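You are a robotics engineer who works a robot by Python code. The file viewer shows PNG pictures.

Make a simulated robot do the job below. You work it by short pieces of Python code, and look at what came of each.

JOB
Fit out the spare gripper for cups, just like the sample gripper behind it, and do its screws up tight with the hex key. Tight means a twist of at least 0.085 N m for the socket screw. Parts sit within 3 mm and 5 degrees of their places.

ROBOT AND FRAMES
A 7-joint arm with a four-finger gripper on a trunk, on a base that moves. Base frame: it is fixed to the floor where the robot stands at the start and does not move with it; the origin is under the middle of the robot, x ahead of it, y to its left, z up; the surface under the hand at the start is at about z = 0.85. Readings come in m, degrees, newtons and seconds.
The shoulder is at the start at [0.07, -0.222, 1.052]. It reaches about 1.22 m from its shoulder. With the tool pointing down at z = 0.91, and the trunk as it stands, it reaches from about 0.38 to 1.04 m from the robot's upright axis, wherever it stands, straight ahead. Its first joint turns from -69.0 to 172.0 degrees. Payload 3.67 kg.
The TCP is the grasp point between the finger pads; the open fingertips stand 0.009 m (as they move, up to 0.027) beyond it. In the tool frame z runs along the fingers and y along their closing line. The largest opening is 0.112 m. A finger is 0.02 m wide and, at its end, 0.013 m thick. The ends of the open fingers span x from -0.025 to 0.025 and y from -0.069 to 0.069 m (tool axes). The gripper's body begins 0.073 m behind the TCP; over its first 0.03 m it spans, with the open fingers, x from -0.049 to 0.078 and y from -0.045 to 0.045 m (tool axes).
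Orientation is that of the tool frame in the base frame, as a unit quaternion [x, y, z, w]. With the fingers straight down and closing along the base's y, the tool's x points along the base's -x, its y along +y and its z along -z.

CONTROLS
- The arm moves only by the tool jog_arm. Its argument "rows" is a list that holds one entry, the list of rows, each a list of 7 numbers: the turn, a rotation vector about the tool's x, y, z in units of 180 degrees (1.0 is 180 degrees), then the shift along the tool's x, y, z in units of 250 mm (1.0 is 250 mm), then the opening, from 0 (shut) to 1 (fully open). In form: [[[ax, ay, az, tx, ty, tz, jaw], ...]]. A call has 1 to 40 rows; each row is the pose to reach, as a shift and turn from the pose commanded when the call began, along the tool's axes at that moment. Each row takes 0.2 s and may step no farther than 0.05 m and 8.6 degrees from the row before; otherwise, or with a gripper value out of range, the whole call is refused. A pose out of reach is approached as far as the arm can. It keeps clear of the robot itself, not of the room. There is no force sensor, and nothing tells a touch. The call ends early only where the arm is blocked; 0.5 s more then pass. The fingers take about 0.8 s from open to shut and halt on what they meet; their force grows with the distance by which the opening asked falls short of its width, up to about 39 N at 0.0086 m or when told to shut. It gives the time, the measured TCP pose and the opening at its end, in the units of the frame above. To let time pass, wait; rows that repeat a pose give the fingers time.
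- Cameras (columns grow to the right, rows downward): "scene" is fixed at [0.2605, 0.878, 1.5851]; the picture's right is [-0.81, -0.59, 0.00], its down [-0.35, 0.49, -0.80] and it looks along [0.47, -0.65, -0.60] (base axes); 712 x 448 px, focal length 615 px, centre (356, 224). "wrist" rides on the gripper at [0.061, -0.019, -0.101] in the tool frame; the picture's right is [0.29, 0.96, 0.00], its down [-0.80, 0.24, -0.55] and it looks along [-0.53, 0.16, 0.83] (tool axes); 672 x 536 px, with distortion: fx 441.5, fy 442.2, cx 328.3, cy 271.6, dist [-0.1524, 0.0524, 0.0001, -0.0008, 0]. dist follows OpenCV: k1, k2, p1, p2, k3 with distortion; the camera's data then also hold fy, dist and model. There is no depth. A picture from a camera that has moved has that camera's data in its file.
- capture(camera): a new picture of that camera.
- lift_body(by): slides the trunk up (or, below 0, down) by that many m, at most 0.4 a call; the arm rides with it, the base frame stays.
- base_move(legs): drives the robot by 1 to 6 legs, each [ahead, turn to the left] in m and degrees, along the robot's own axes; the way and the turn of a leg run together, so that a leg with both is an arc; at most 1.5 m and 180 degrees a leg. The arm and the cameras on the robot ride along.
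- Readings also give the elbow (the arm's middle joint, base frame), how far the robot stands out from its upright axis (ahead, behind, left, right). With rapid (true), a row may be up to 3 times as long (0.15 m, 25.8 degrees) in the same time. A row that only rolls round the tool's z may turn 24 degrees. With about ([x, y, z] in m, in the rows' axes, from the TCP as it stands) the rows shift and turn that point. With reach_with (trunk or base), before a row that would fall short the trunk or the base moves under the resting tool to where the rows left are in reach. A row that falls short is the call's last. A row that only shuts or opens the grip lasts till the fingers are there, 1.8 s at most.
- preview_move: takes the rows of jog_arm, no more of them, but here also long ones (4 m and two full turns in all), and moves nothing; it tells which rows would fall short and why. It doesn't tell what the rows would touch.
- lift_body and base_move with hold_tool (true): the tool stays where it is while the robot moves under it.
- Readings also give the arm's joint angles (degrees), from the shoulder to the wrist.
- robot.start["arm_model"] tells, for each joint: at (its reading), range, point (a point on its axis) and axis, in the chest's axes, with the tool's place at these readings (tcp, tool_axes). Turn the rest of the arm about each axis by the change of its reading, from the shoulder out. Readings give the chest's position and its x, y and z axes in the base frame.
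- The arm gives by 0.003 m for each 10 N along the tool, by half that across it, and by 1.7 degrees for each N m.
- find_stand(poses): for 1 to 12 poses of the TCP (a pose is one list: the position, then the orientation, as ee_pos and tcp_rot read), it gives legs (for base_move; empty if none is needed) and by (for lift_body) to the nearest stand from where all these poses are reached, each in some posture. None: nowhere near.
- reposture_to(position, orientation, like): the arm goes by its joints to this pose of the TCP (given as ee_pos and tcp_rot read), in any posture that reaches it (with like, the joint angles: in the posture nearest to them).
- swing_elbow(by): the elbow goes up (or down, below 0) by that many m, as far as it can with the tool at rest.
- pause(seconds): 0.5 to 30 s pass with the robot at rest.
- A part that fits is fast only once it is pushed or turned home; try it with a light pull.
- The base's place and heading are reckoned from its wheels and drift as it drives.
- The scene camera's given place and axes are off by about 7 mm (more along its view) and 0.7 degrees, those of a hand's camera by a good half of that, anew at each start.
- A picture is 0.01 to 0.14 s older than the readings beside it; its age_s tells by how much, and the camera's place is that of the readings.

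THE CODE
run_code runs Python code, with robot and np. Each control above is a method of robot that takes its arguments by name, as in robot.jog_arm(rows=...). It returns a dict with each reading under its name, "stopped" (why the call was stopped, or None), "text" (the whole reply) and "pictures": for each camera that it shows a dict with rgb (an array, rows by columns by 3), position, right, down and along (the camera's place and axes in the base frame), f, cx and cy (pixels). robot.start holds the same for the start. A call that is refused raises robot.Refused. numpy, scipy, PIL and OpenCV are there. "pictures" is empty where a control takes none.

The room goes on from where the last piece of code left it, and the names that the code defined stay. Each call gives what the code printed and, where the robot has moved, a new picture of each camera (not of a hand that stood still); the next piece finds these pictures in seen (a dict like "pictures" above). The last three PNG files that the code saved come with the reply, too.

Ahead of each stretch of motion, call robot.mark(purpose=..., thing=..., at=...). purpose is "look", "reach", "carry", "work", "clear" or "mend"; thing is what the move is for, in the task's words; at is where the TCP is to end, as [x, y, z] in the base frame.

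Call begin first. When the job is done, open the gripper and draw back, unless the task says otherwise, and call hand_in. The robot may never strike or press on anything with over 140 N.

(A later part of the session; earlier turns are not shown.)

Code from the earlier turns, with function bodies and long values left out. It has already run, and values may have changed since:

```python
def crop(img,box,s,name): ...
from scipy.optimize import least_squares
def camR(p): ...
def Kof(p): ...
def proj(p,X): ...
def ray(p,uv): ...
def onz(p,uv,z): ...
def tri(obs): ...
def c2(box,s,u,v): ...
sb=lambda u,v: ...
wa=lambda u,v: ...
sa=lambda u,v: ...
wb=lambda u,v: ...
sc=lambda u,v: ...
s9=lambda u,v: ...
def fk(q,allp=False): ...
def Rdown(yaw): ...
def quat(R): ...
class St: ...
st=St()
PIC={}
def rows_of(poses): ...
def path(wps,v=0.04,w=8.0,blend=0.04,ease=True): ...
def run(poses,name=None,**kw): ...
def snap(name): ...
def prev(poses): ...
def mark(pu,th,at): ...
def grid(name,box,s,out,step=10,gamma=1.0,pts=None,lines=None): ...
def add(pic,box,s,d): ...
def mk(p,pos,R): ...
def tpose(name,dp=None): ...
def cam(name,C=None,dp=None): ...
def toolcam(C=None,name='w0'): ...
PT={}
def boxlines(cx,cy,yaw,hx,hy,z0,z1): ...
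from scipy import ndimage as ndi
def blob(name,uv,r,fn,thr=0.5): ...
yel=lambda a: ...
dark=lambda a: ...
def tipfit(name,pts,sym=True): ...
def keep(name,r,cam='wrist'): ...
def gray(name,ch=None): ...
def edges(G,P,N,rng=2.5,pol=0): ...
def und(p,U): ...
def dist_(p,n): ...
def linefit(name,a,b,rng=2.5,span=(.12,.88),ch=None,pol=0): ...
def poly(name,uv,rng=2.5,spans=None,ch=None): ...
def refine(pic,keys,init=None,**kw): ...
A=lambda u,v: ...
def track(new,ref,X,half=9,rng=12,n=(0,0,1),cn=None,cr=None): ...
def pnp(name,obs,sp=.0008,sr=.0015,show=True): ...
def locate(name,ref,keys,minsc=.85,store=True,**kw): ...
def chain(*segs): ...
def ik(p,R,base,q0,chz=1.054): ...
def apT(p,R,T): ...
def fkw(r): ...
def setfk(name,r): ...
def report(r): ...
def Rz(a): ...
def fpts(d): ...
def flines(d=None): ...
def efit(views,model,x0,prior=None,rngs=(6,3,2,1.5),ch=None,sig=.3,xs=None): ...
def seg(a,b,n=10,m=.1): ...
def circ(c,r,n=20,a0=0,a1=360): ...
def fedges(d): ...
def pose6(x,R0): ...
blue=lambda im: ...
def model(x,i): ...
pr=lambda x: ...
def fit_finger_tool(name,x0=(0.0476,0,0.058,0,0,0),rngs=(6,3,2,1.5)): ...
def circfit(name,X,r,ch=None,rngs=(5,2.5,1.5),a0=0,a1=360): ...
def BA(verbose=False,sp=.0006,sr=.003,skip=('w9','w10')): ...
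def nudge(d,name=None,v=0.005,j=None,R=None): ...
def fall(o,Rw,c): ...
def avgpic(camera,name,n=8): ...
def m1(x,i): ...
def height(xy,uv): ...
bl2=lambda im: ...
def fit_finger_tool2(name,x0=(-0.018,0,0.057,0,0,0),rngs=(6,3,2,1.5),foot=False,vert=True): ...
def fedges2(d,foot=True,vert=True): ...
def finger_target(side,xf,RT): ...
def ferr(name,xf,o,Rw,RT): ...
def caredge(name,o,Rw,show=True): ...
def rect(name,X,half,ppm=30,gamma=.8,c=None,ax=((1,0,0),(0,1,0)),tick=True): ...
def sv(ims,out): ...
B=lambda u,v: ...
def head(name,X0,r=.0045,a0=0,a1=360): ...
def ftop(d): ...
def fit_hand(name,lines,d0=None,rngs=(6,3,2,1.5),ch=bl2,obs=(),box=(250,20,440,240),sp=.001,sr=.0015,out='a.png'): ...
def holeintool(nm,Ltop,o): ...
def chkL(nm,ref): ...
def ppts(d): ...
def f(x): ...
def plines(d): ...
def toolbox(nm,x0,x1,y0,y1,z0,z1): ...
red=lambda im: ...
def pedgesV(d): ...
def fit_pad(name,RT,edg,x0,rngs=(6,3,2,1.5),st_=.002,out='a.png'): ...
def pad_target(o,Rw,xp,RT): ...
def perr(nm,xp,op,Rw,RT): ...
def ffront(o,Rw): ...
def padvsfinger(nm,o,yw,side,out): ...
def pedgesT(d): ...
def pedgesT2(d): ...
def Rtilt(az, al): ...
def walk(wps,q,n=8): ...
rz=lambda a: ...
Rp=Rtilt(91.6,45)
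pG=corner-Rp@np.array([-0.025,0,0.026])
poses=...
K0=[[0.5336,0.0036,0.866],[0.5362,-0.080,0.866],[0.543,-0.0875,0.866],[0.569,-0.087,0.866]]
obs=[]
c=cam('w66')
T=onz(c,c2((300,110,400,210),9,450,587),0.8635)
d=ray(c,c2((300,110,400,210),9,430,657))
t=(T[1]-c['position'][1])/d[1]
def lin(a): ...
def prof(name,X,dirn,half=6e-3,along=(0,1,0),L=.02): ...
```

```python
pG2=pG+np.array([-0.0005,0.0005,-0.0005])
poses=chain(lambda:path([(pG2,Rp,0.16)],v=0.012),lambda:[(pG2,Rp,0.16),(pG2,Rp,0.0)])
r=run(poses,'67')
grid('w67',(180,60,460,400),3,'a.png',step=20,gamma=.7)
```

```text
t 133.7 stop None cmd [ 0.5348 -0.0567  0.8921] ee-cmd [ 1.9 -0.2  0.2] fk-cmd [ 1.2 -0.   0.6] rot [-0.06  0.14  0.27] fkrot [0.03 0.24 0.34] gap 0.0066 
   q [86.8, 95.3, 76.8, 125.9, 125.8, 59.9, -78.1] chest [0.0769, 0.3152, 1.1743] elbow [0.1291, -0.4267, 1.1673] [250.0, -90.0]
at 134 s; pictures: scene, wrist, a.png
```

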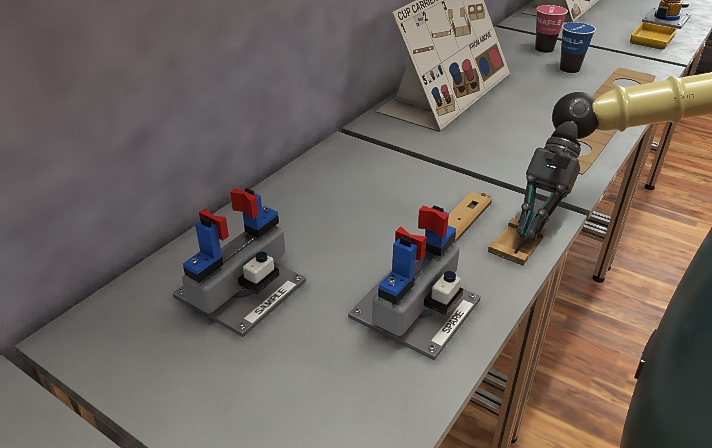

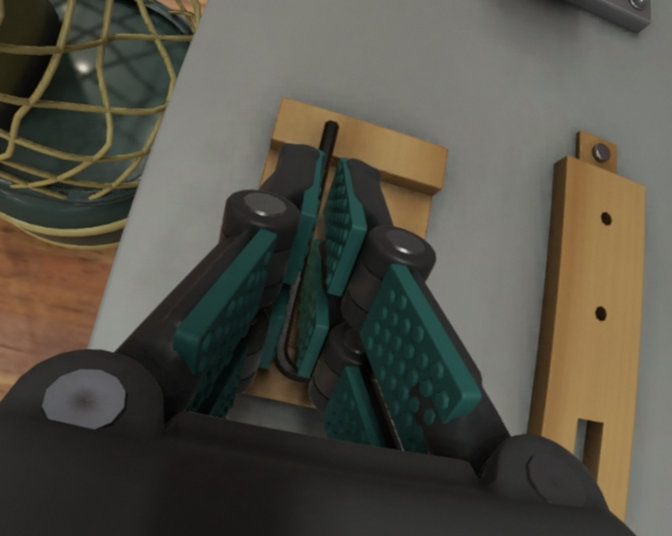

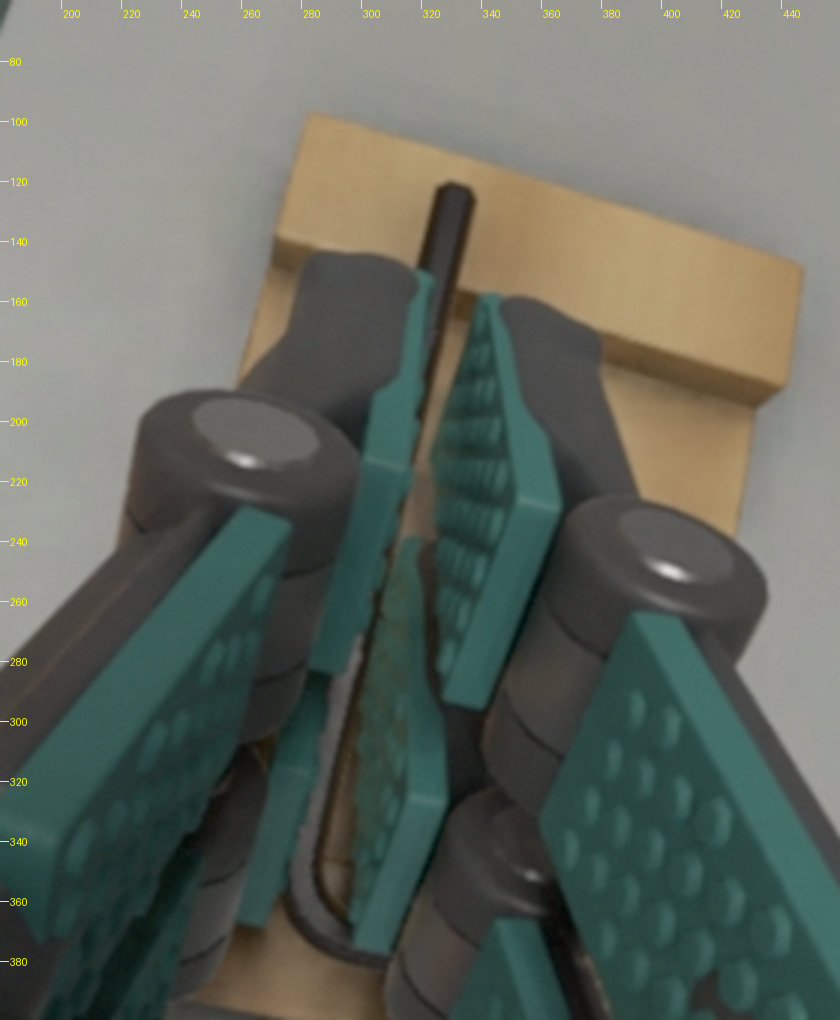

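```python
obs=[]
for k in ['shR','restA','restB','nailL']:
    X=PT[k]
    o,s_=track('w67','w66',X); o0=proj(cam('w66'),X)[0]; print(k,o,s_)
    if s_>.8: obs.append((X,o))
t67,R67=pnp('w67',obs); c=cam('w67')
tipW=onz(c,c2((180,60,460,400),3,455,197),0.866); print('tip',tipW)
dW=np.array([-0.028,1,0]); dW/=np.linalg.norm(dW)
tipT=R67.T@(tipW-t67); dT=R67.T@dW; print(tipT,dT)
tipT[1]=0
Rs=Rp@rz(180); print('key dir',Rs@dT)
H=PT['shR'].copy()
pS=H+np.array([0,0,0.010])-Rs@tipT; print(pS)
mark('carry','hex key',H+np.array([0,0,-0.008])-Rs@tipT)
p0=st.p.copy()
def seg_roll(n=13):
    a=p0+[0,0,0.028]; b=pS+[0,0,0.022]; out=[]
    w=np.ones(n); w[0]=w[-1]=.5; u=np.cumsum(w)/w.sum()
    for s in u:
        p=a+(b-a)*s; p[2]=a[2]+(b[2]-a[2])*s+0.022*np.sin(np.pi*s)
        out.append((p,Rp@rz(180*s),0.0))
    return out
poses=[(p0+[0,0,z],Rp,0.0) for z in (0.005,0.015,0.028)]+seg_roll()+[(pS+[0,0,z],Rs,0.0) for z in (0.011,0.003,0.0)]
prev(poses)
try: r=run(poses,'68')
except robot.Refused as e: print('refused',e)
```

```text
shR [600.5197 313.9506] 0.9979197382926941
restA [282.3172  98.7157] 0.8300882577896118
restB [446.6299 148.3876] 0.971241295337677
nailL [602.0387 152.8092] 0.9764637351036072
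pnp w67 [ 0.03 -1.    1.04] [-0.01 -0.   -0.09] res [ 0.1  0.  -0.  -0.1 -0.1 -0.   0.   0.2]
tip [0.5342 0.0038 0.866 ]
[0.0239 0.0003 0.0632] [0.7068 0.0043 0.7074]
key dir [-0.0043  0.0002 -1.    ]
[ 0.6698 -0.0633  0.9322]
every row is in reach
refused row 5 steps farther than a row can; nothing moved
at 134 s; pictures: scene, wrist
```

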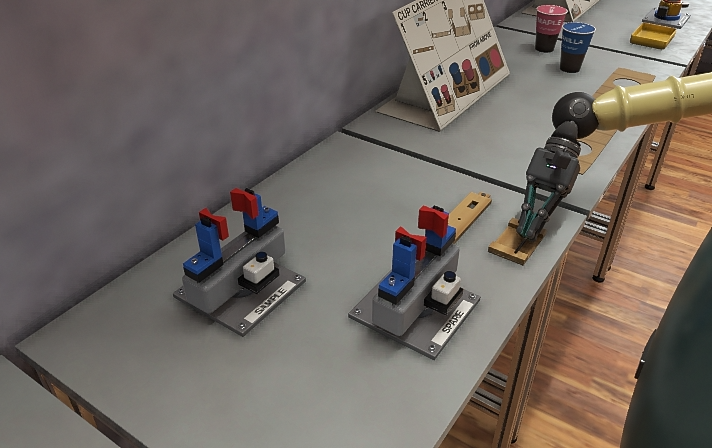

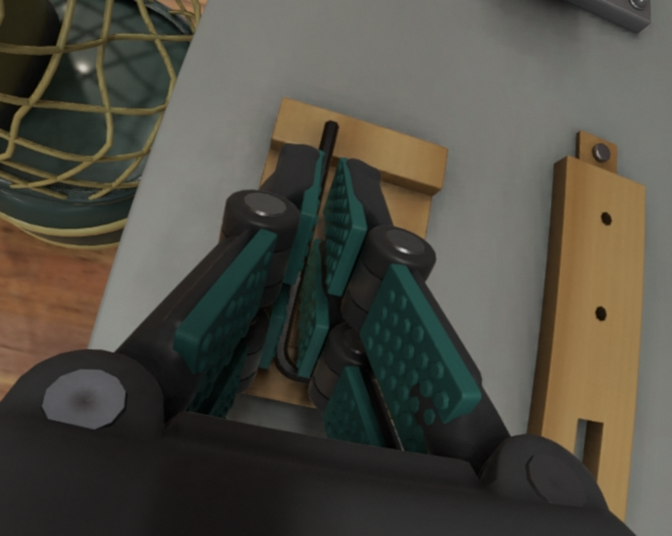

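```python
r=run(poses,'68',rapid=True)
c=cam('w68'); t,R=tpose('w68')
tip=t+R@tipT
grid('w68',(240,40,440,240),4.5,'a.png',step=20,gamma=.7,pts=proj(c,[tip,H]),lines=[proj(c,[tip,tip-R@dT*.03])])
```

```text
t 137.8 stop None cmd [ 0.6698 -0.0633  0.9322] ee-cmd [2.7 1.3 1.6] fk-cmd [ 0.6 -0.1  2.5] rot [-0.06 -0.24 -0.07] fkrot [-0.04 -0.2  -0.02] gap 0.0066 
   q [94.7, 82.5, 75.7, 111.5, 131.0, 64.1, 103.3] chest [0.0765, 0.3138, 1.171] elbow [0.2478, -0.416, 1.171] [70.0, -270.0]
at 138 s; pictures: scene, wrist, a.png
```

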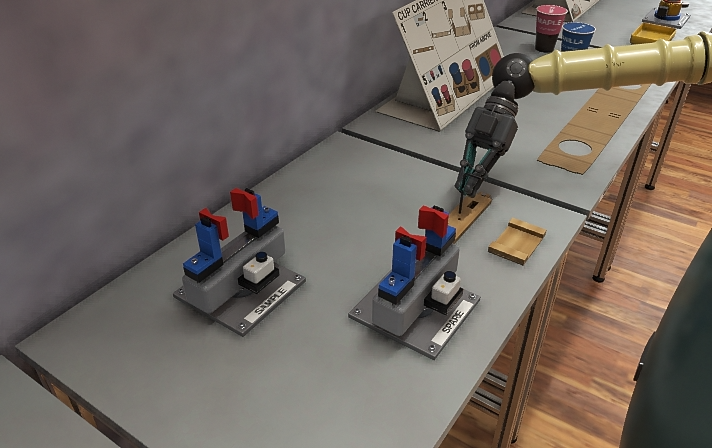

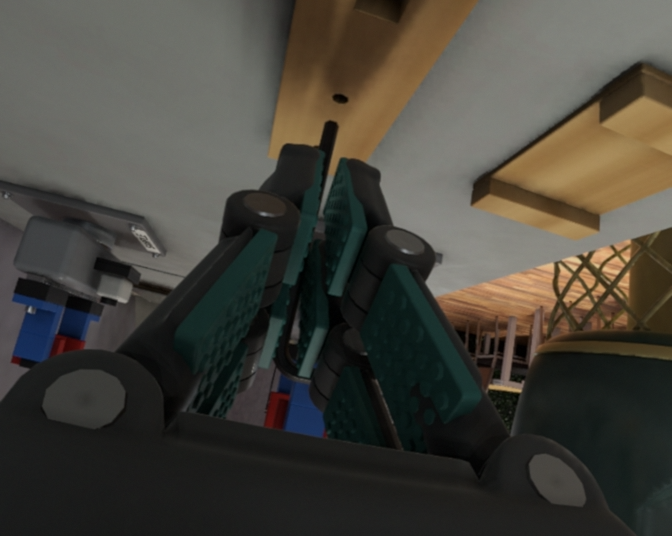

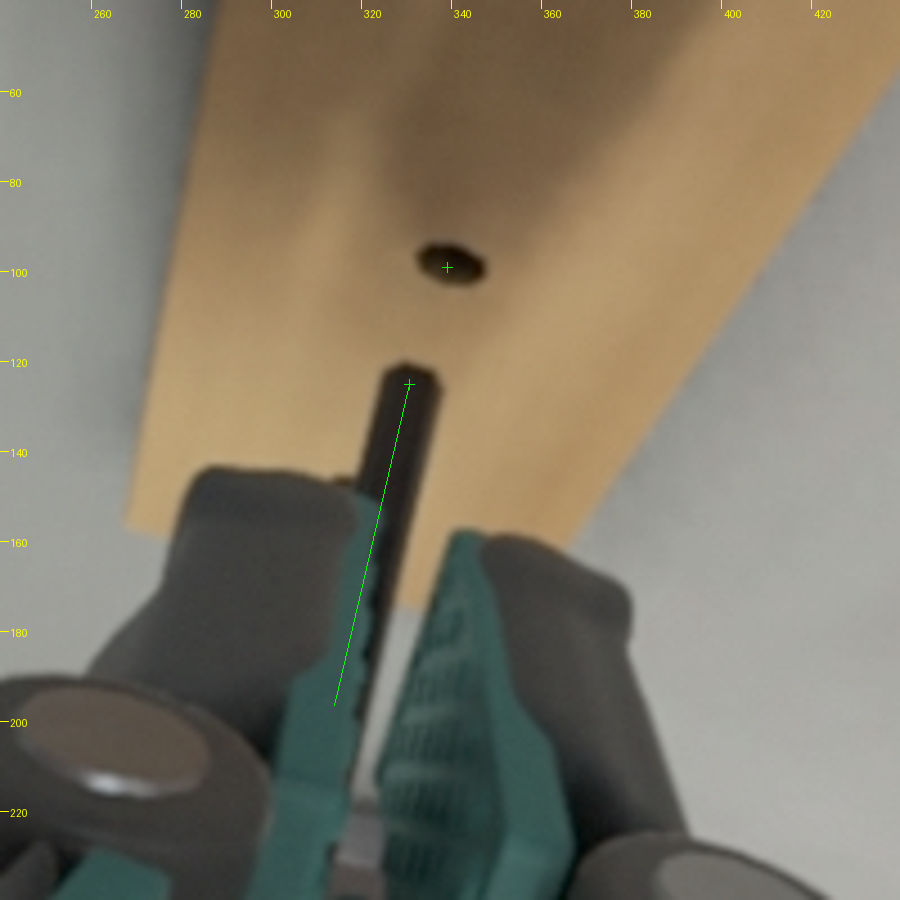

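```python
ks=['stripL0','stripL1','restA','restB','restC','restD','restE2','pk0','pk1','pk2']
U=proj(c,[PT[k] for k in ks]); print({k:(PT[k].round(4).tolist(),u.round(1).tolist()) for k,u in zip(ks,U)})
grid('w68',(440,40,672,260),4,'a.png',step=20,gamma=.8,pts=U)
grid('w68',(250,0,430,190),5,'b.png',step=20,gamma=.8,pts=U)
cs=cam('s68')
grid('s68',(440,180,500,240),14,'c.png',step=10,gamma=.8,pts=proj(cs,[tip,H]))
```

```text
{'stripL0': ([0.6434, 0.0337, 0.8598], [352.0, 179.7]), 'stripL1': ([0.6913, 0.0349, 0.8602], [266.5, 156.4]), 'restA': ([0.5133, 0.0098, 0.8639], [575.5, 239.2]), 'restB': ([0.5825, 0.0124, 0.8635], [469.5, 205.0]), 'restC': ([0.583, -0.0066, 0.8645], [488.2, 194.7]), 'restD': ([0.514, -0.0087, 0.8645], [599.4, 231.8]), 'restE2': ([0.5856, -0.0971, 0.863], [641.1, 93.5]), 'pk0': ([0.6636, -0.0822, 0.859], [396.0, 19.1]), 'pk1': ([0.6774, -0.0819, 0.859], [352.1, 3.9]), 'pk2': ([0.6782, -0.1099, 0.859], [381.4, -79.6])}
at 138 s; pictures: a.png, b.png, c.png
```

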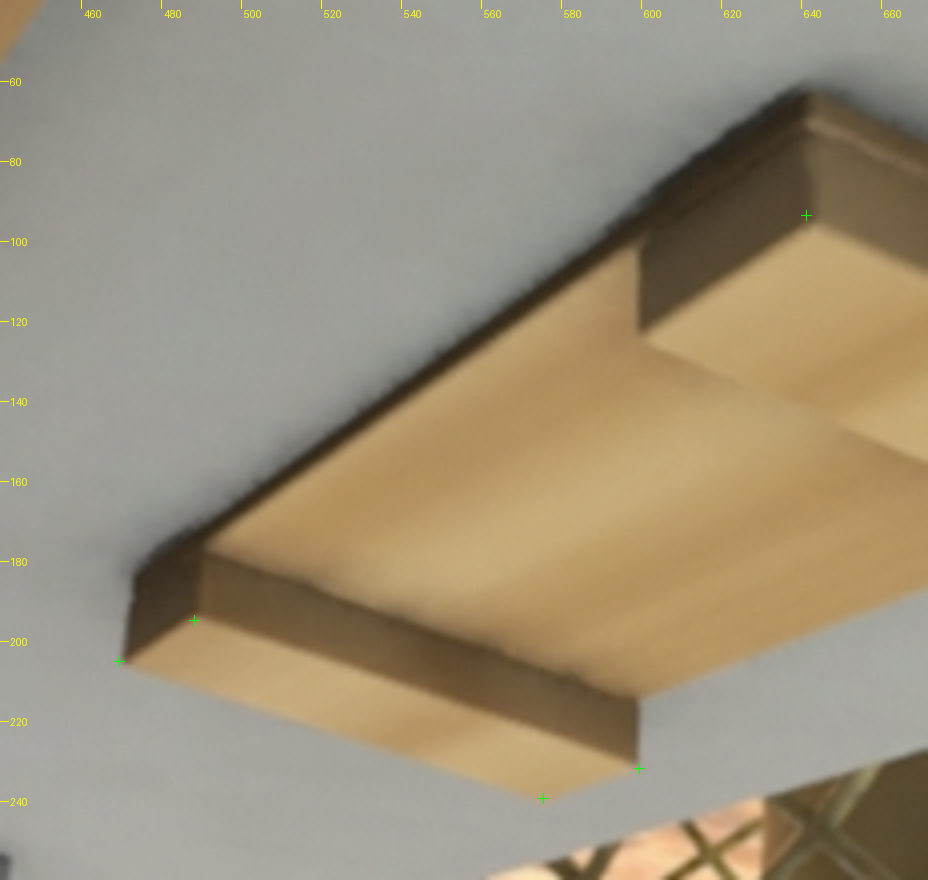

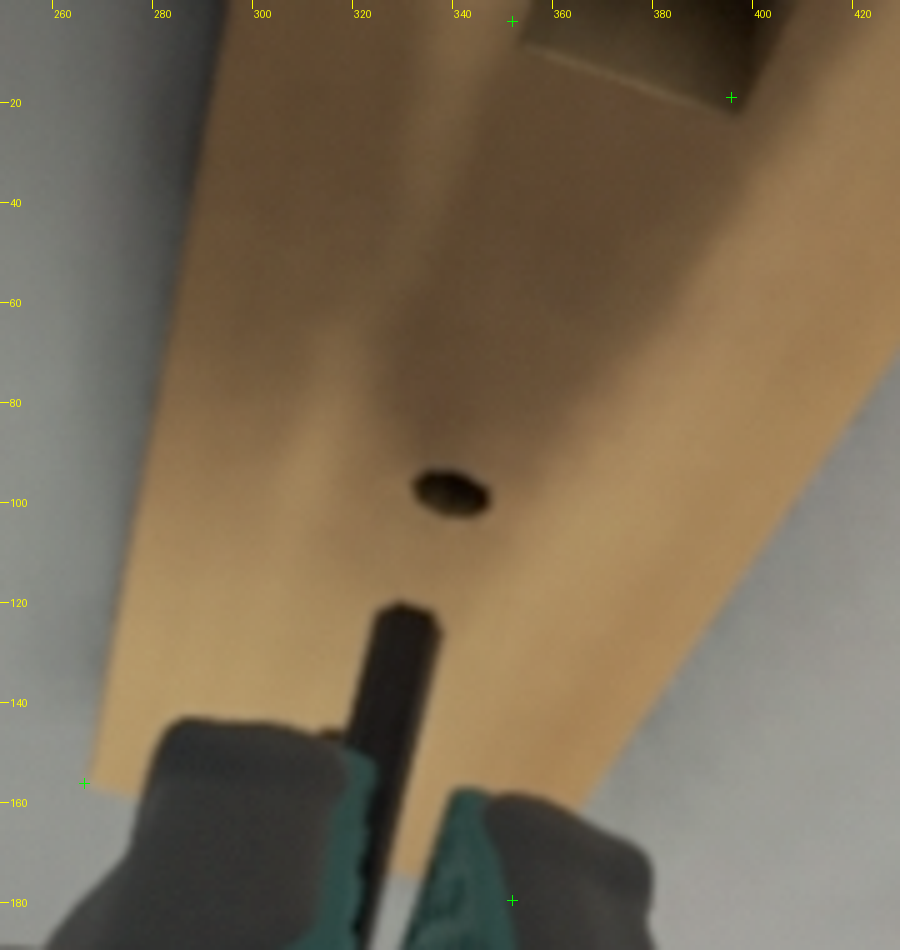

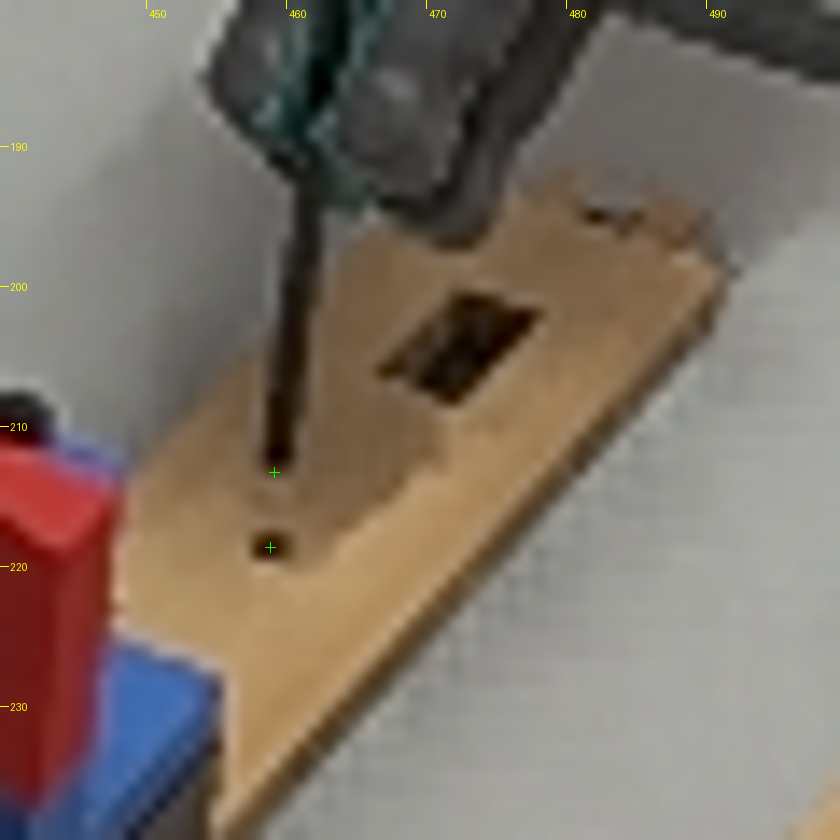

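```python
def avg(name,camn,n=8):
    ims=[]
    for i in range(n):
        r=robot.capture(camera=camn); ims.append(r['pictures'][camn]['rgb'].astype(float))
    PIC[name]['rgb']=np.clip(np.mean(ims,0)+.5,0,255).astype(np.uint8)
avg('s68','scene',10)
G=PIC['s68']['rgb'][...,0]
print('   ',np.arange(455,465))
for v in range(206,222): print(v,G[v,455:465])
hw=blob('w68',(339.8,98.2),12,lambda a:-a[...,0]); print(hw)
```

```text
    [455 456 457 458 459 460 461 462 463 464]
206 [76 82 84 90 42 20 30 98 91 96]
207 [83 90 87 91 44 20 45 96 91 94]
208 [90 94 89 94 25 21 47 95 93 94]
209 [101  95  91  97  23  21  53  93  91  91]
210 [100  95  94  91  22  23  78  90  90  93]
211 [103 103  98  85  21  24  90  88  89  92]
212 [103 104 102  69  12  22  85  92  92  94]
213 [112 110 107  85  45  59  96  91  92  94]
214 [118 113 112 109 109 106  98  97 101 102]
215 [129 126 115  97 106 112  98  99 103 105]
216 [135 132 123 111 107 110 108 111 108 106]
217 [138 134 129 126 115 119 117 115 110 108]
218 [139 139 131  66  44  74 119 120 123 155]
219 [142 147 146  47  36  74 123 132 142 177]
220 [149 150 151 164 158 130 137 149 164 171]
221 [154 153 153 163 160 169 167 174 173 172]
[339.7298  97.6296]
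at 138 s; pictures: none, as the robot has not moved
```

```python
def reloff(wn,sn,Hx,hole_w,tip_w,hole_s,tip_s,prior=None):
    c=cam(wn); cs=cam(sn)
    def f(d):
        r=np.r_[((proj(c,Hx+d)[0]-proj(c,Hx)[0])-(np.array(tip_w)-hole_w))/.3,((proj(cs,Hx+d)[0]-proj(cs,Hx)[0])-(np.array(tip_s)-hole_s))/.25]
        return r if prior is None else np.r_[r,(d-prior)/.0012]
    s=least_squares(f,np.zeros(3),x_scale=1e-3); print((s.x*1e3).round(2),s.fun.round(1),np.sqrt(np.diag(np.linalg.inv(s.jac.T@s.jac)))*1e3); return s.x
tipw=proj(c,tip)[0]; print(tipw,tip-H)
# silhouette-based tip centre
grid('w68',(315,108,345,138),25,'a.png',step=5,gamma=.7,pts=[tipw],lines=[proj(c,[tip+0.00275*(np.cos(a)*R@np.array([0,1,0])+np.sin(a)*R@np.cross(dT,[0,1,0])) for a in np.radians(np.arange(0,361,60))])])
reloff('w68','s68',H,hw,tipw,(458.9,218.5),(459.3,212.5))
reloff('w68','s68',H,hw,tipw,(458.9,218.5),(459.3,212.5),prior=tip-H)
```

```text
[330.6825 125.1414] [ 0.0008 -0.0002  0.0124]
[ 1.06 -0.82 13.48] [-0.   0.   0.2  0.1] [0.1236 0.4577 0.2768]
[ 1.04 -0.67 13.39] [-0.  -0.   0.   0.4  0.2 -0.4  0.8] [0.1213 0.4197 0.2563]
at 138 s; pictures: a.png
```

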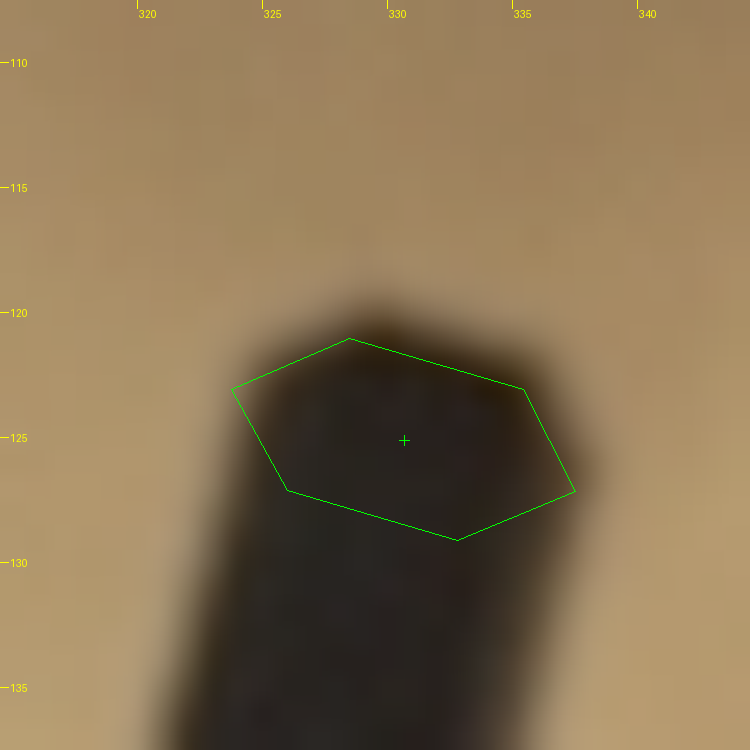

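```python
tipw=np.array([331.1,124.1])
d=reloff('w68','s68',H,hw,tipw,(458.9,218.5),(459.3,212.5),prior=tip-H)
r=nudge([-d[0]*1e3,-d[1]*1e3,-(d[2]*1e3-4.0)],'69')
avg('s69','scene',8)
G=PIC['s69']['rgb'][...,0]
print('   ',np.arange(455,465))
for v in range(210,222): print(v,G[v,455:465])
c=cam('w69'); t,R=tpose('w69'); tip=t+R@tipT
grid('w69',(305,90,365,150),14,'a.png',step=5,gamma=.7,pts=[tipw,proj(c,H)[0]])
```

```text
[ 1.02 -0.99 13.1 ] [-0.1  0.   0.3  0.6  0.2 -0.7  0.5] [0.1212 0.4189 0.257 ]
t 138.6 stop None cmd [ 0.6688 -0.0623  0.9231] ee-cmd [2.  0.5 2.1] fk-cmd [ 1.  -1.   1.8] rot [ 0.05 -0.35 -0.02] fkrot [-0.01 -0.26  0.01] gap 0.0066 
   q [94.2, 82.4, 75.1, 111.4, 130.9, 63.3, 102.5] chest [0.0765, 0.3139, 1.171] elbow [0.2492, -0.4156, 1.1652] [70.0, -270.0]
    [455 456 457 458 459 460 461 462 463 464]
210 [85 89 83 87 41 20 42 86 82 83]
211 [89 92 85 90 23 20 46 81 83 82]
212 [97 92 89 80 18 21 59 84 85 85]
213 [101  97  98  81  17  23  81  80  82  87]
214 [ 96 102  94  89  17  22  81  80  84  92]
215 [110 114 116  66   9  22  83  87  94  95]
216 [129 122 127  50   6  27 109  94  98  96]
217 [133 124 130  82  18  56 102  99 105 105]
218 [136 132 123  36  44  83 107 107 114 114]
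219 [140 139 133  43  35  63 108 114 117 130]
220 [143 144 146 159 158 121 121 133 127 138]
221 [146 147 143 152 148 147 138 149 144 147]
at 139 s; pictures: scene, wrist, a.png
```

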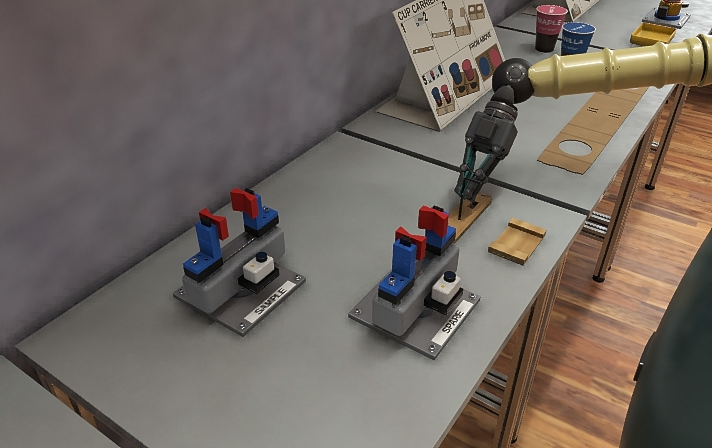

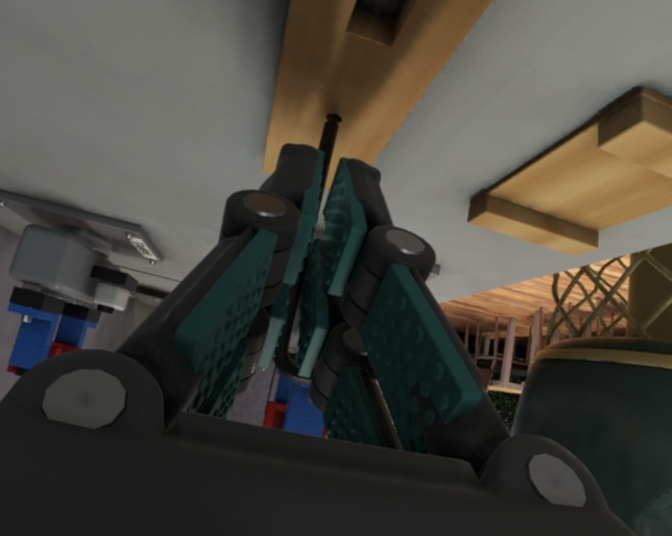

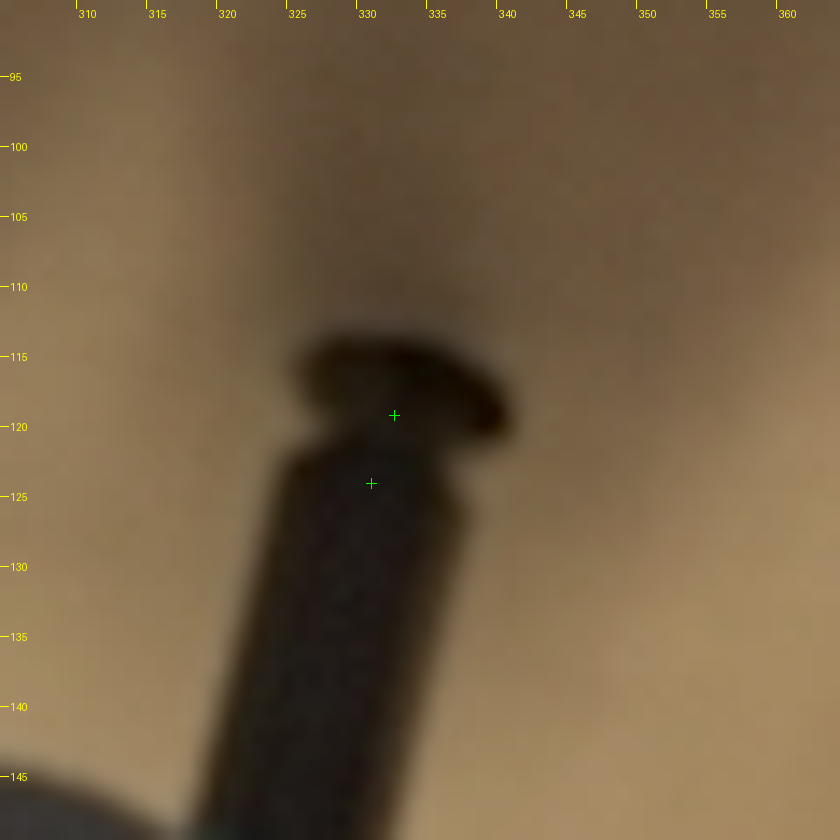

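```python
hw=np.array([333.3,117.9])
d=reloff('w69','s69',H,hw,tipw,(458.9,218.5),(459.0,216.7),prior=np.array([0.0004,-0.0009,0.0033]))
print(tip-H)
```

```text
[ 0.4  -0.94  3.46] [-0.1 -0.   0.5  0.3 -0.  -0.   0.1] [0.1211 0.4197 0.2576]
[0.0002 0.     0.0027]
at 139 s; pictures: none, as the robot has not moved
```

```python
p0=st.p.copy()
poses=[(p0+np.array(x)*1e-3,st.R,0.0) for x in ([-0.4,0.9,-1.5],[-0.4,0.9,-3.5],[-0.4,0.9,-5.8])]
r=run(poses,'70')
c=cam('w70'); t,R=tpose('w70'); tip=t+R@tipT; print(tip-H)
grid('w70',(305,90,365,150),14,'a.png',step=5,gamma=.7,pts=[tipw,proj(c,H)[0]])
```

```text
t 139.8 stop None cmd [ 0.6684 -0.0614  0.9173] ee-cmd [ 1.8 -0.7  0.9] fk-cmd [ 1.  -0.8  1.6] rot [ 0.01 -0.02  0.02] fkrot [-0.01  0.01 -0.02] gap 0.0066 
   q [93.9, 82.2, 74.7, 111.3, 130.9, 62.9, 102.3] chest [0.0765, 0.314, 1.171] elbow [0.251, -0.4179, 1.1668] [70.0, -270.0]
[-0.0004  0.0011 -0.0033]
at 140 s; pictures: scene, wrist, a.png
```

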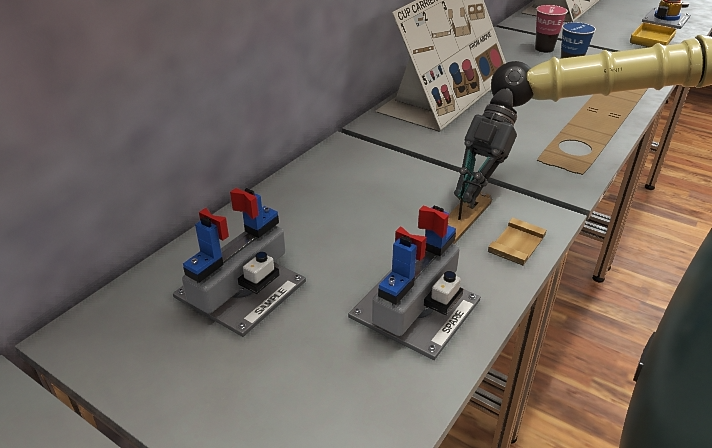

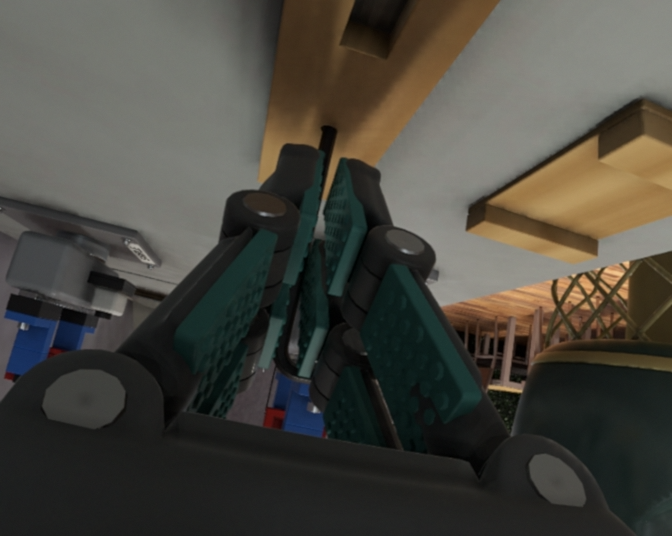

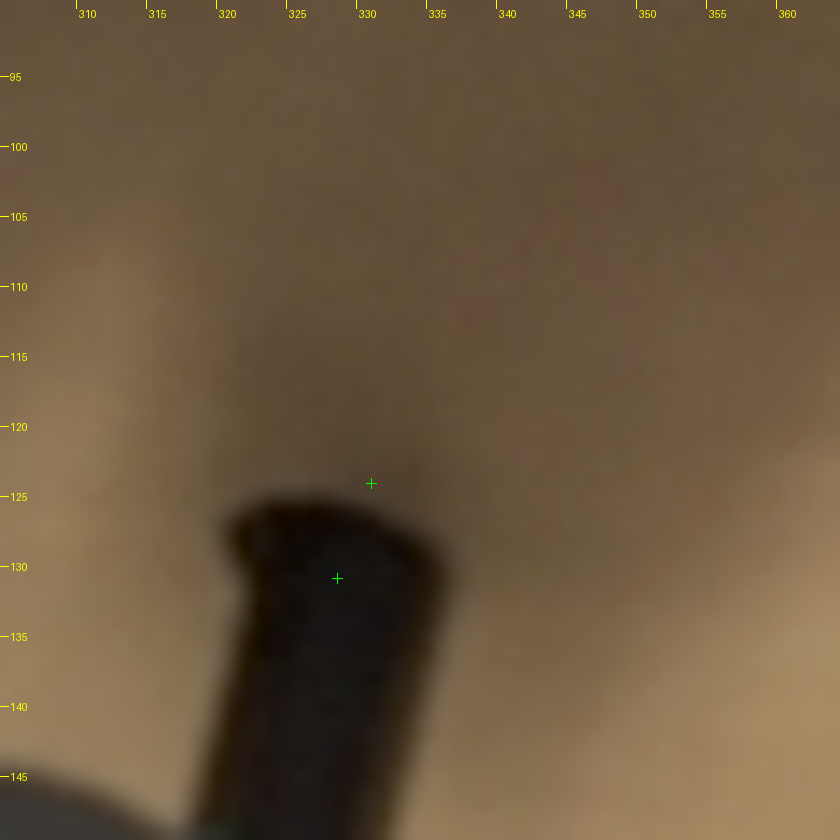

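```python
r=nudge([0.3,0,-8.0],'71',v=0.004)
c=cam('w71'); t,R=tpose('w71'); tip=t+R@tipT; print(tip-H)
grid('w71',(280,100,380,200),9,'a.png',step=10,gamma=.7,pts=[tipw,proj(c,H)[0]])
```

```text
t 140.7 stop None cmd [ 0.6687 -0.0614  0.9093] ee-cmd [ 2.1 -0.6  2.2] fk-cmd [ 0.9 -0.3  1.9] rot [ 0.12 -0.06 -0.08] fkrot [0.17 0.08 0.08] gap 0.0066 
   q [93.7, 82.1, 74.5, 111.2, 131.1, 62.7, 101.9] chest [0.077, 0.314, 1.1664] elbow [0.2543, -0.4168, 1.163] [70.0, -270.0]
[-0.0003  0.0018 -0.0109]
at 141 s; pictures: scene, wrist, a.png
```

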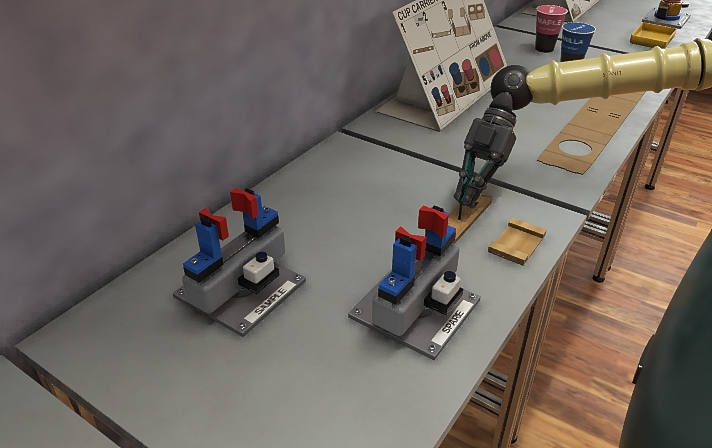

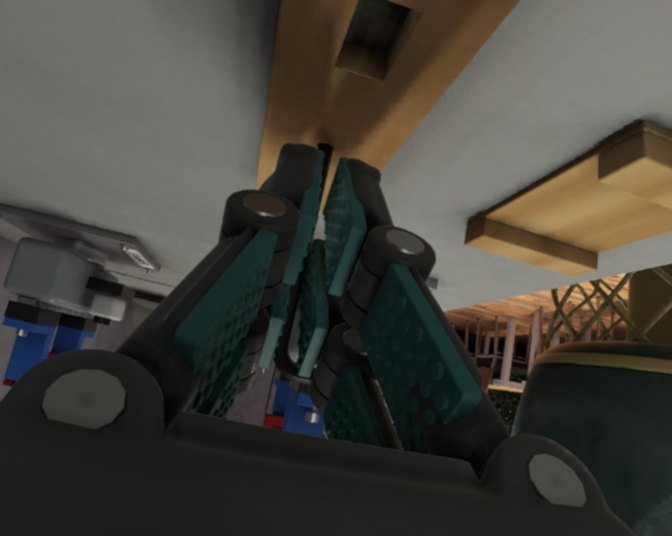

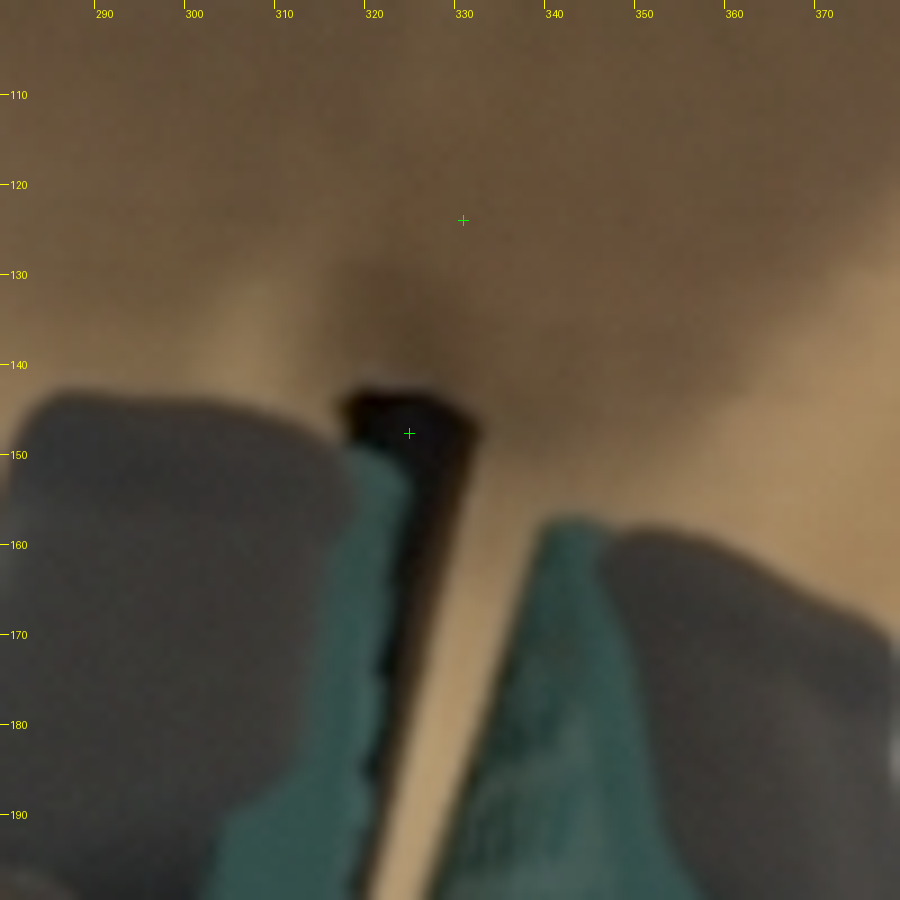

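```python
mark('clear','hex key',st.p)
pHole,RHole=st.p.copy(),st.R.copy()
r=run([(st.p,st.R,0.28)],'72')
grid('w72',(220,100,440,420),3,'a.png',step=20,gamma=.6)
grid('s72',(435,150,505,230),11,'b.png',step=10,gamma=.7)
```

```text
t 141.3 stop None cmd [ 0.6687 -0.0614  0.9093] ee-cmd [ 1.9 -1.1  0.2] fk-cmd [ 1.5 -1.2  1. ] rot [ 0.12  0.09 -0.02] fkrot [ 0.16 -0.04  0.05] gap 0.0306 
   q [93.7, 82.1, 74.4, 111.1, 131.1, 62.6, 101.7] chest [0.077, 0.3139, 1.1663] elbow [0.2518, -0.4178, 1.1632] [70.0, -270.0]
at 141 s; pictures: scene, wrist, a.png, b.png
```

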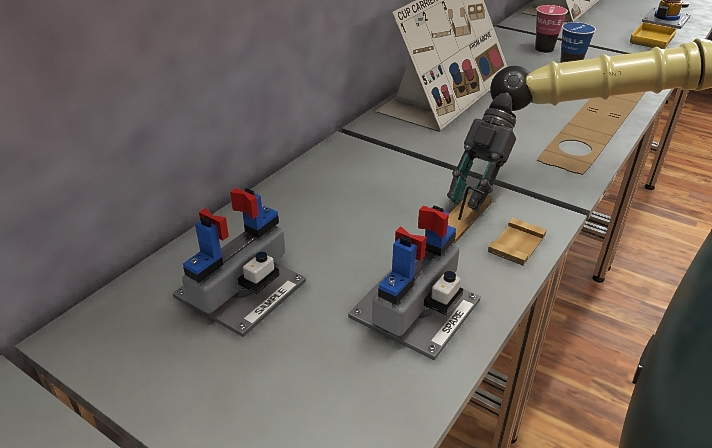

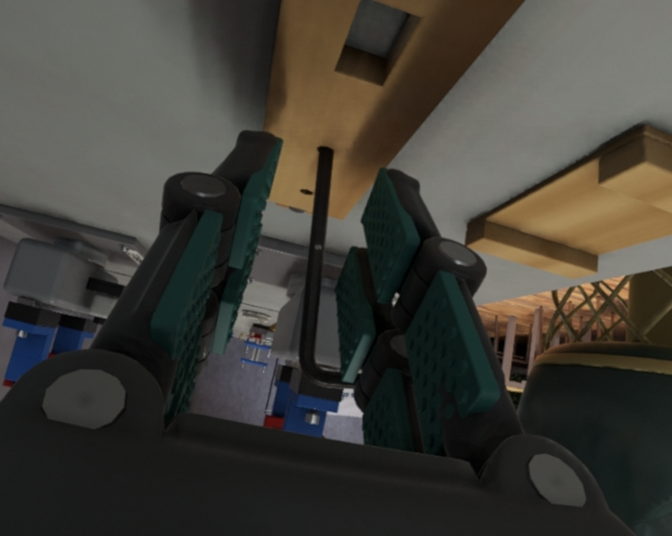

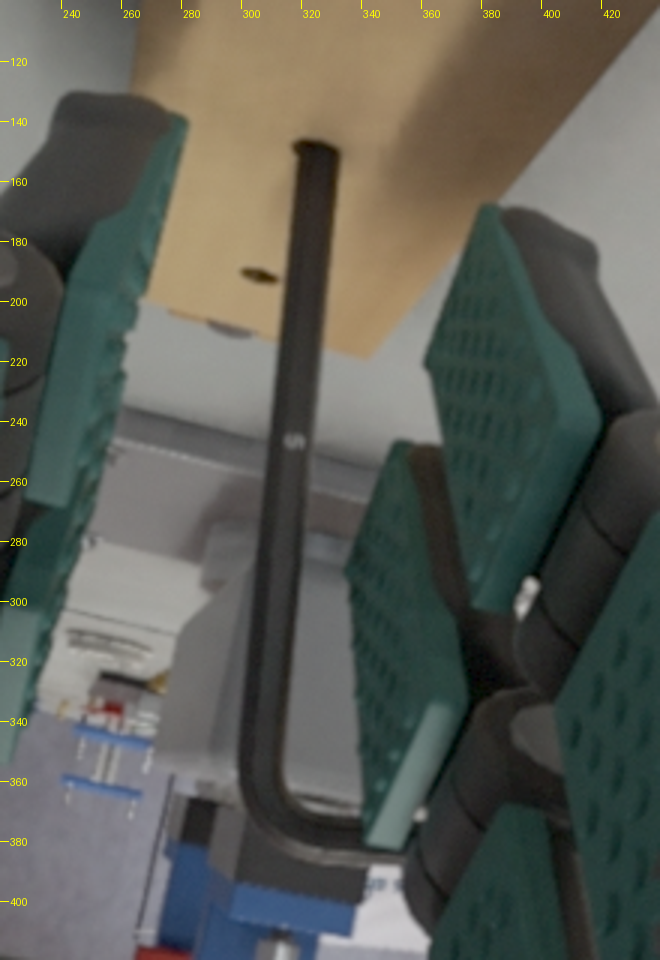

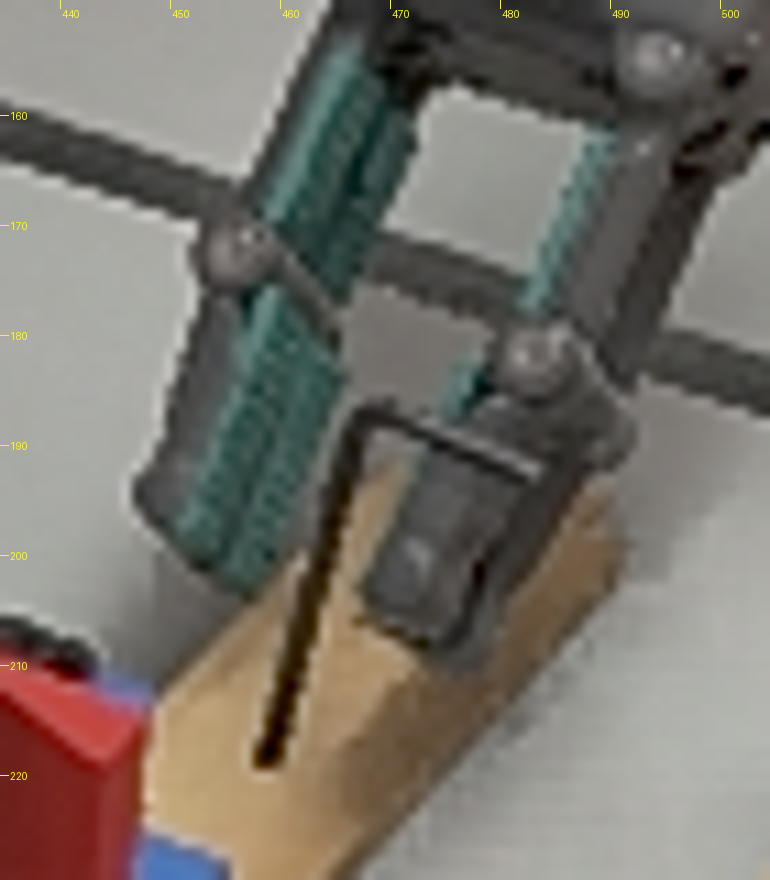

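```python
snap('73'); avg('s73','scene',8); avg('w73','wrist',4)
print(np.abs(PIC['w73']['rgb'].astype(float)-PIC['w72']['rgb'])[140:390,290:340].mean())
KL,KS,KR=0.0915,0.033,0.008
def keyline(tip,Rk,n=12):
    # key frame: z along long arm toward the tip, x along the short arm
    P=[(0,0,-s) for s in np.linspace(0,KL-KR,n)]+[(KR-KR*np.cos(a),0,-(KL-KR)-KR*np.sin(a)) for a in np.radians([22,45,68,90])]+[(KS,0,-KL)]
    return tip+np.array(P)@Rk.T
# check the model on the lying key
Rk0=np.array([[1,.028,0],np.cross(dW,[1,.028,0]),dW]).T
sv_=proj(cam('w66'),keyline(tipW,Rk0)); grid('w66',(250,120,370,380),3.5,'c.png',step=20,gamma=.7,lines=[sv_])
grid('w73',(280,130,380,400),3.5,'a.png',step=20,gamma=.5)
grid('s73',(450,178,490,225),18,'b.png',step=5,gamma=.7)
```

```text
2.932533333333333
at 141 s; pictures: c.png, a.png, b.png
```

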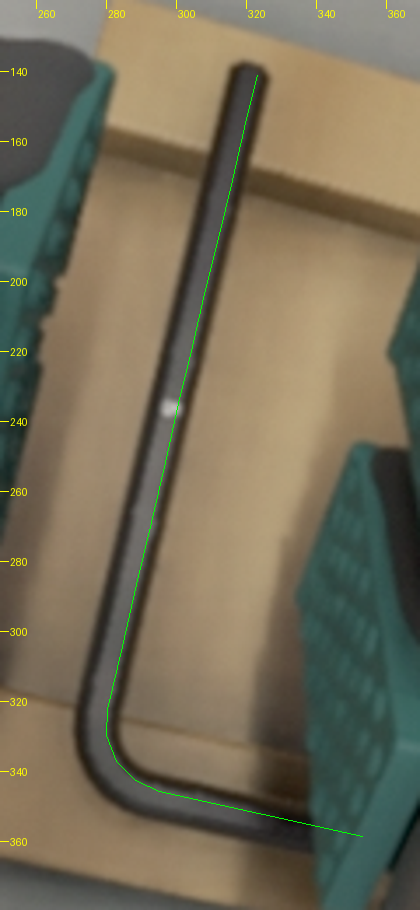

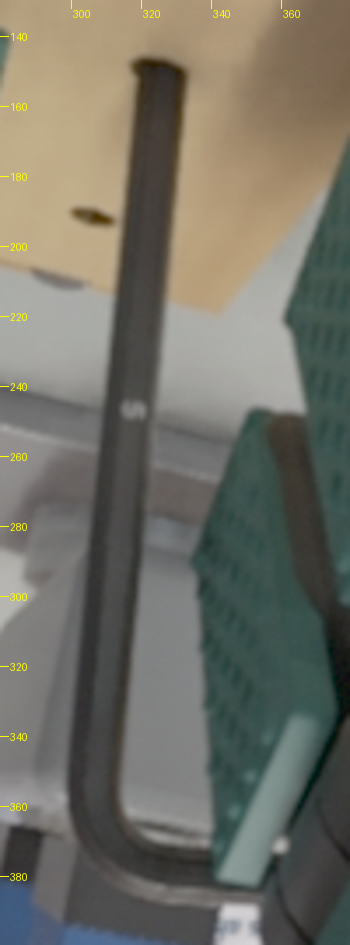

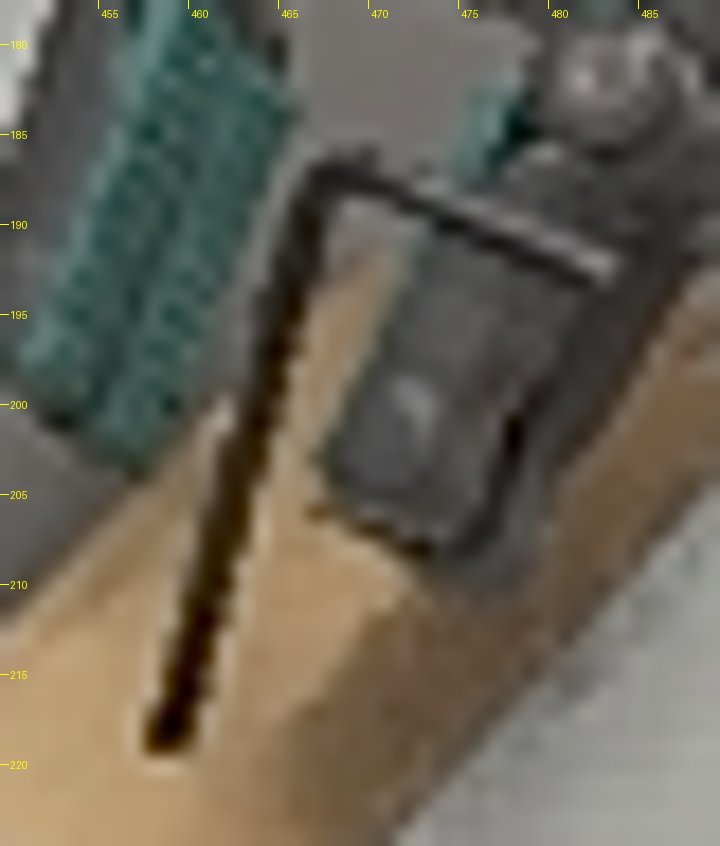

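```python
KL=0.0925
def pl_dist(L,q):
    a=L[:-1];b=L[1:];t=np.clip(((q-a)*(b-a)).sum(1)/((b-a)**2).sum(1),0,1);P_=a+t[:,None]*(b-a);dd=np.linalg.norm(P_-q,axis=1);i=dd.argmin()
    e=b[i]-a[i]; return dd[i]*np.sign(e[0]*(q-a[i])[1]-e[1]*(q-a[i])[0]+1e-12)
def keyR(lx,ly,az):
    z=-np.array([lx,ly,1.]);z/=np.linalg.norm(z); x=np.array([np.cos(np.radians(az)),np.sin(np.radians(az)),0]); x-=z*(x@z); x/=np.linalg.norm(x); return np.array([x,np.cross(z,x),z]).T
c=cam('w73'); cs=cam('s73')
hw=np.array(c2((280,130,380,400),3.5,159,69)); offw=hw-proj(c,H)[0]; offs=np.array([458.9,218.5])-proj(cs,H)[0]; print(offw,offs)
W=[np.array(c2((280,130,380,400),3.5,*q))-offw for q in [(160,85),(144,260),(128,450),(108,650),(93,790),(118,853),(200,876)]]
S=[np.array(c2((450,178,490,225),18,*q))-offs for q in [(173,725),(235,510),(300,260),(470,220)]]; Stip=np.array(c2((450,178,490,225),18,608,272))-offs
def f(x):
    Rk=keyR(*x[3:]); tp=x[:3]; L=keyline(tp,Rk); Lw=proj(c,L); Ls=proj(cs,L)
    at=tp+Rk[:,2]*((H[2]-tp[2])/Rk[2,2])
    return np.r_[[pl_dist(Lw,q)/.5 for q in W],[pl_dist(Ls,q)/.3 for q in S],(Ls[-1]-Stip)/.5,(at-H)[:2]/.0004,(tp[2]-0.8503)/.0007]
s=least_squares(f,[H[0],H[1],0.8503,-0.08,0,181.6],x_scale=[1e-3]*3+[.01,.01,1]); print(s.x,s.fun.round(1),np.sqrt(np.diag(np.linalg.inv(s.jac.T@s.jac))))
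KT,KRk=s.x[:3],keyR(*s.x[3:]); print(keyline(KT,KRk)[[0,11,15,16]])
```

```text
[-0.7341 -2.2806] [ 0.0736 -0.118 ]
[  0.6699  -0.036    0.8513  -0.128    0.0397 180.4017] [ 0.4 -0.1 -1.3 -0.7  0.7  0.7 -0.4 -0.4  0.4  0.   0.7  0.5  1.4 -0.9 -0.1  1.4] [0.0002 0.0005 0.0002 0.0052 0.0228 4.3152]
[[ 0.6699 -0.036   0.8513]
 [ 0.6591 -0.0327  0.935 ]
 [ 0.6502 -0.0324  0.9419]
 [ 0.6254 -0.0327  0.9388]]
at 141 s; pictures: none, as the robot has not moved
```

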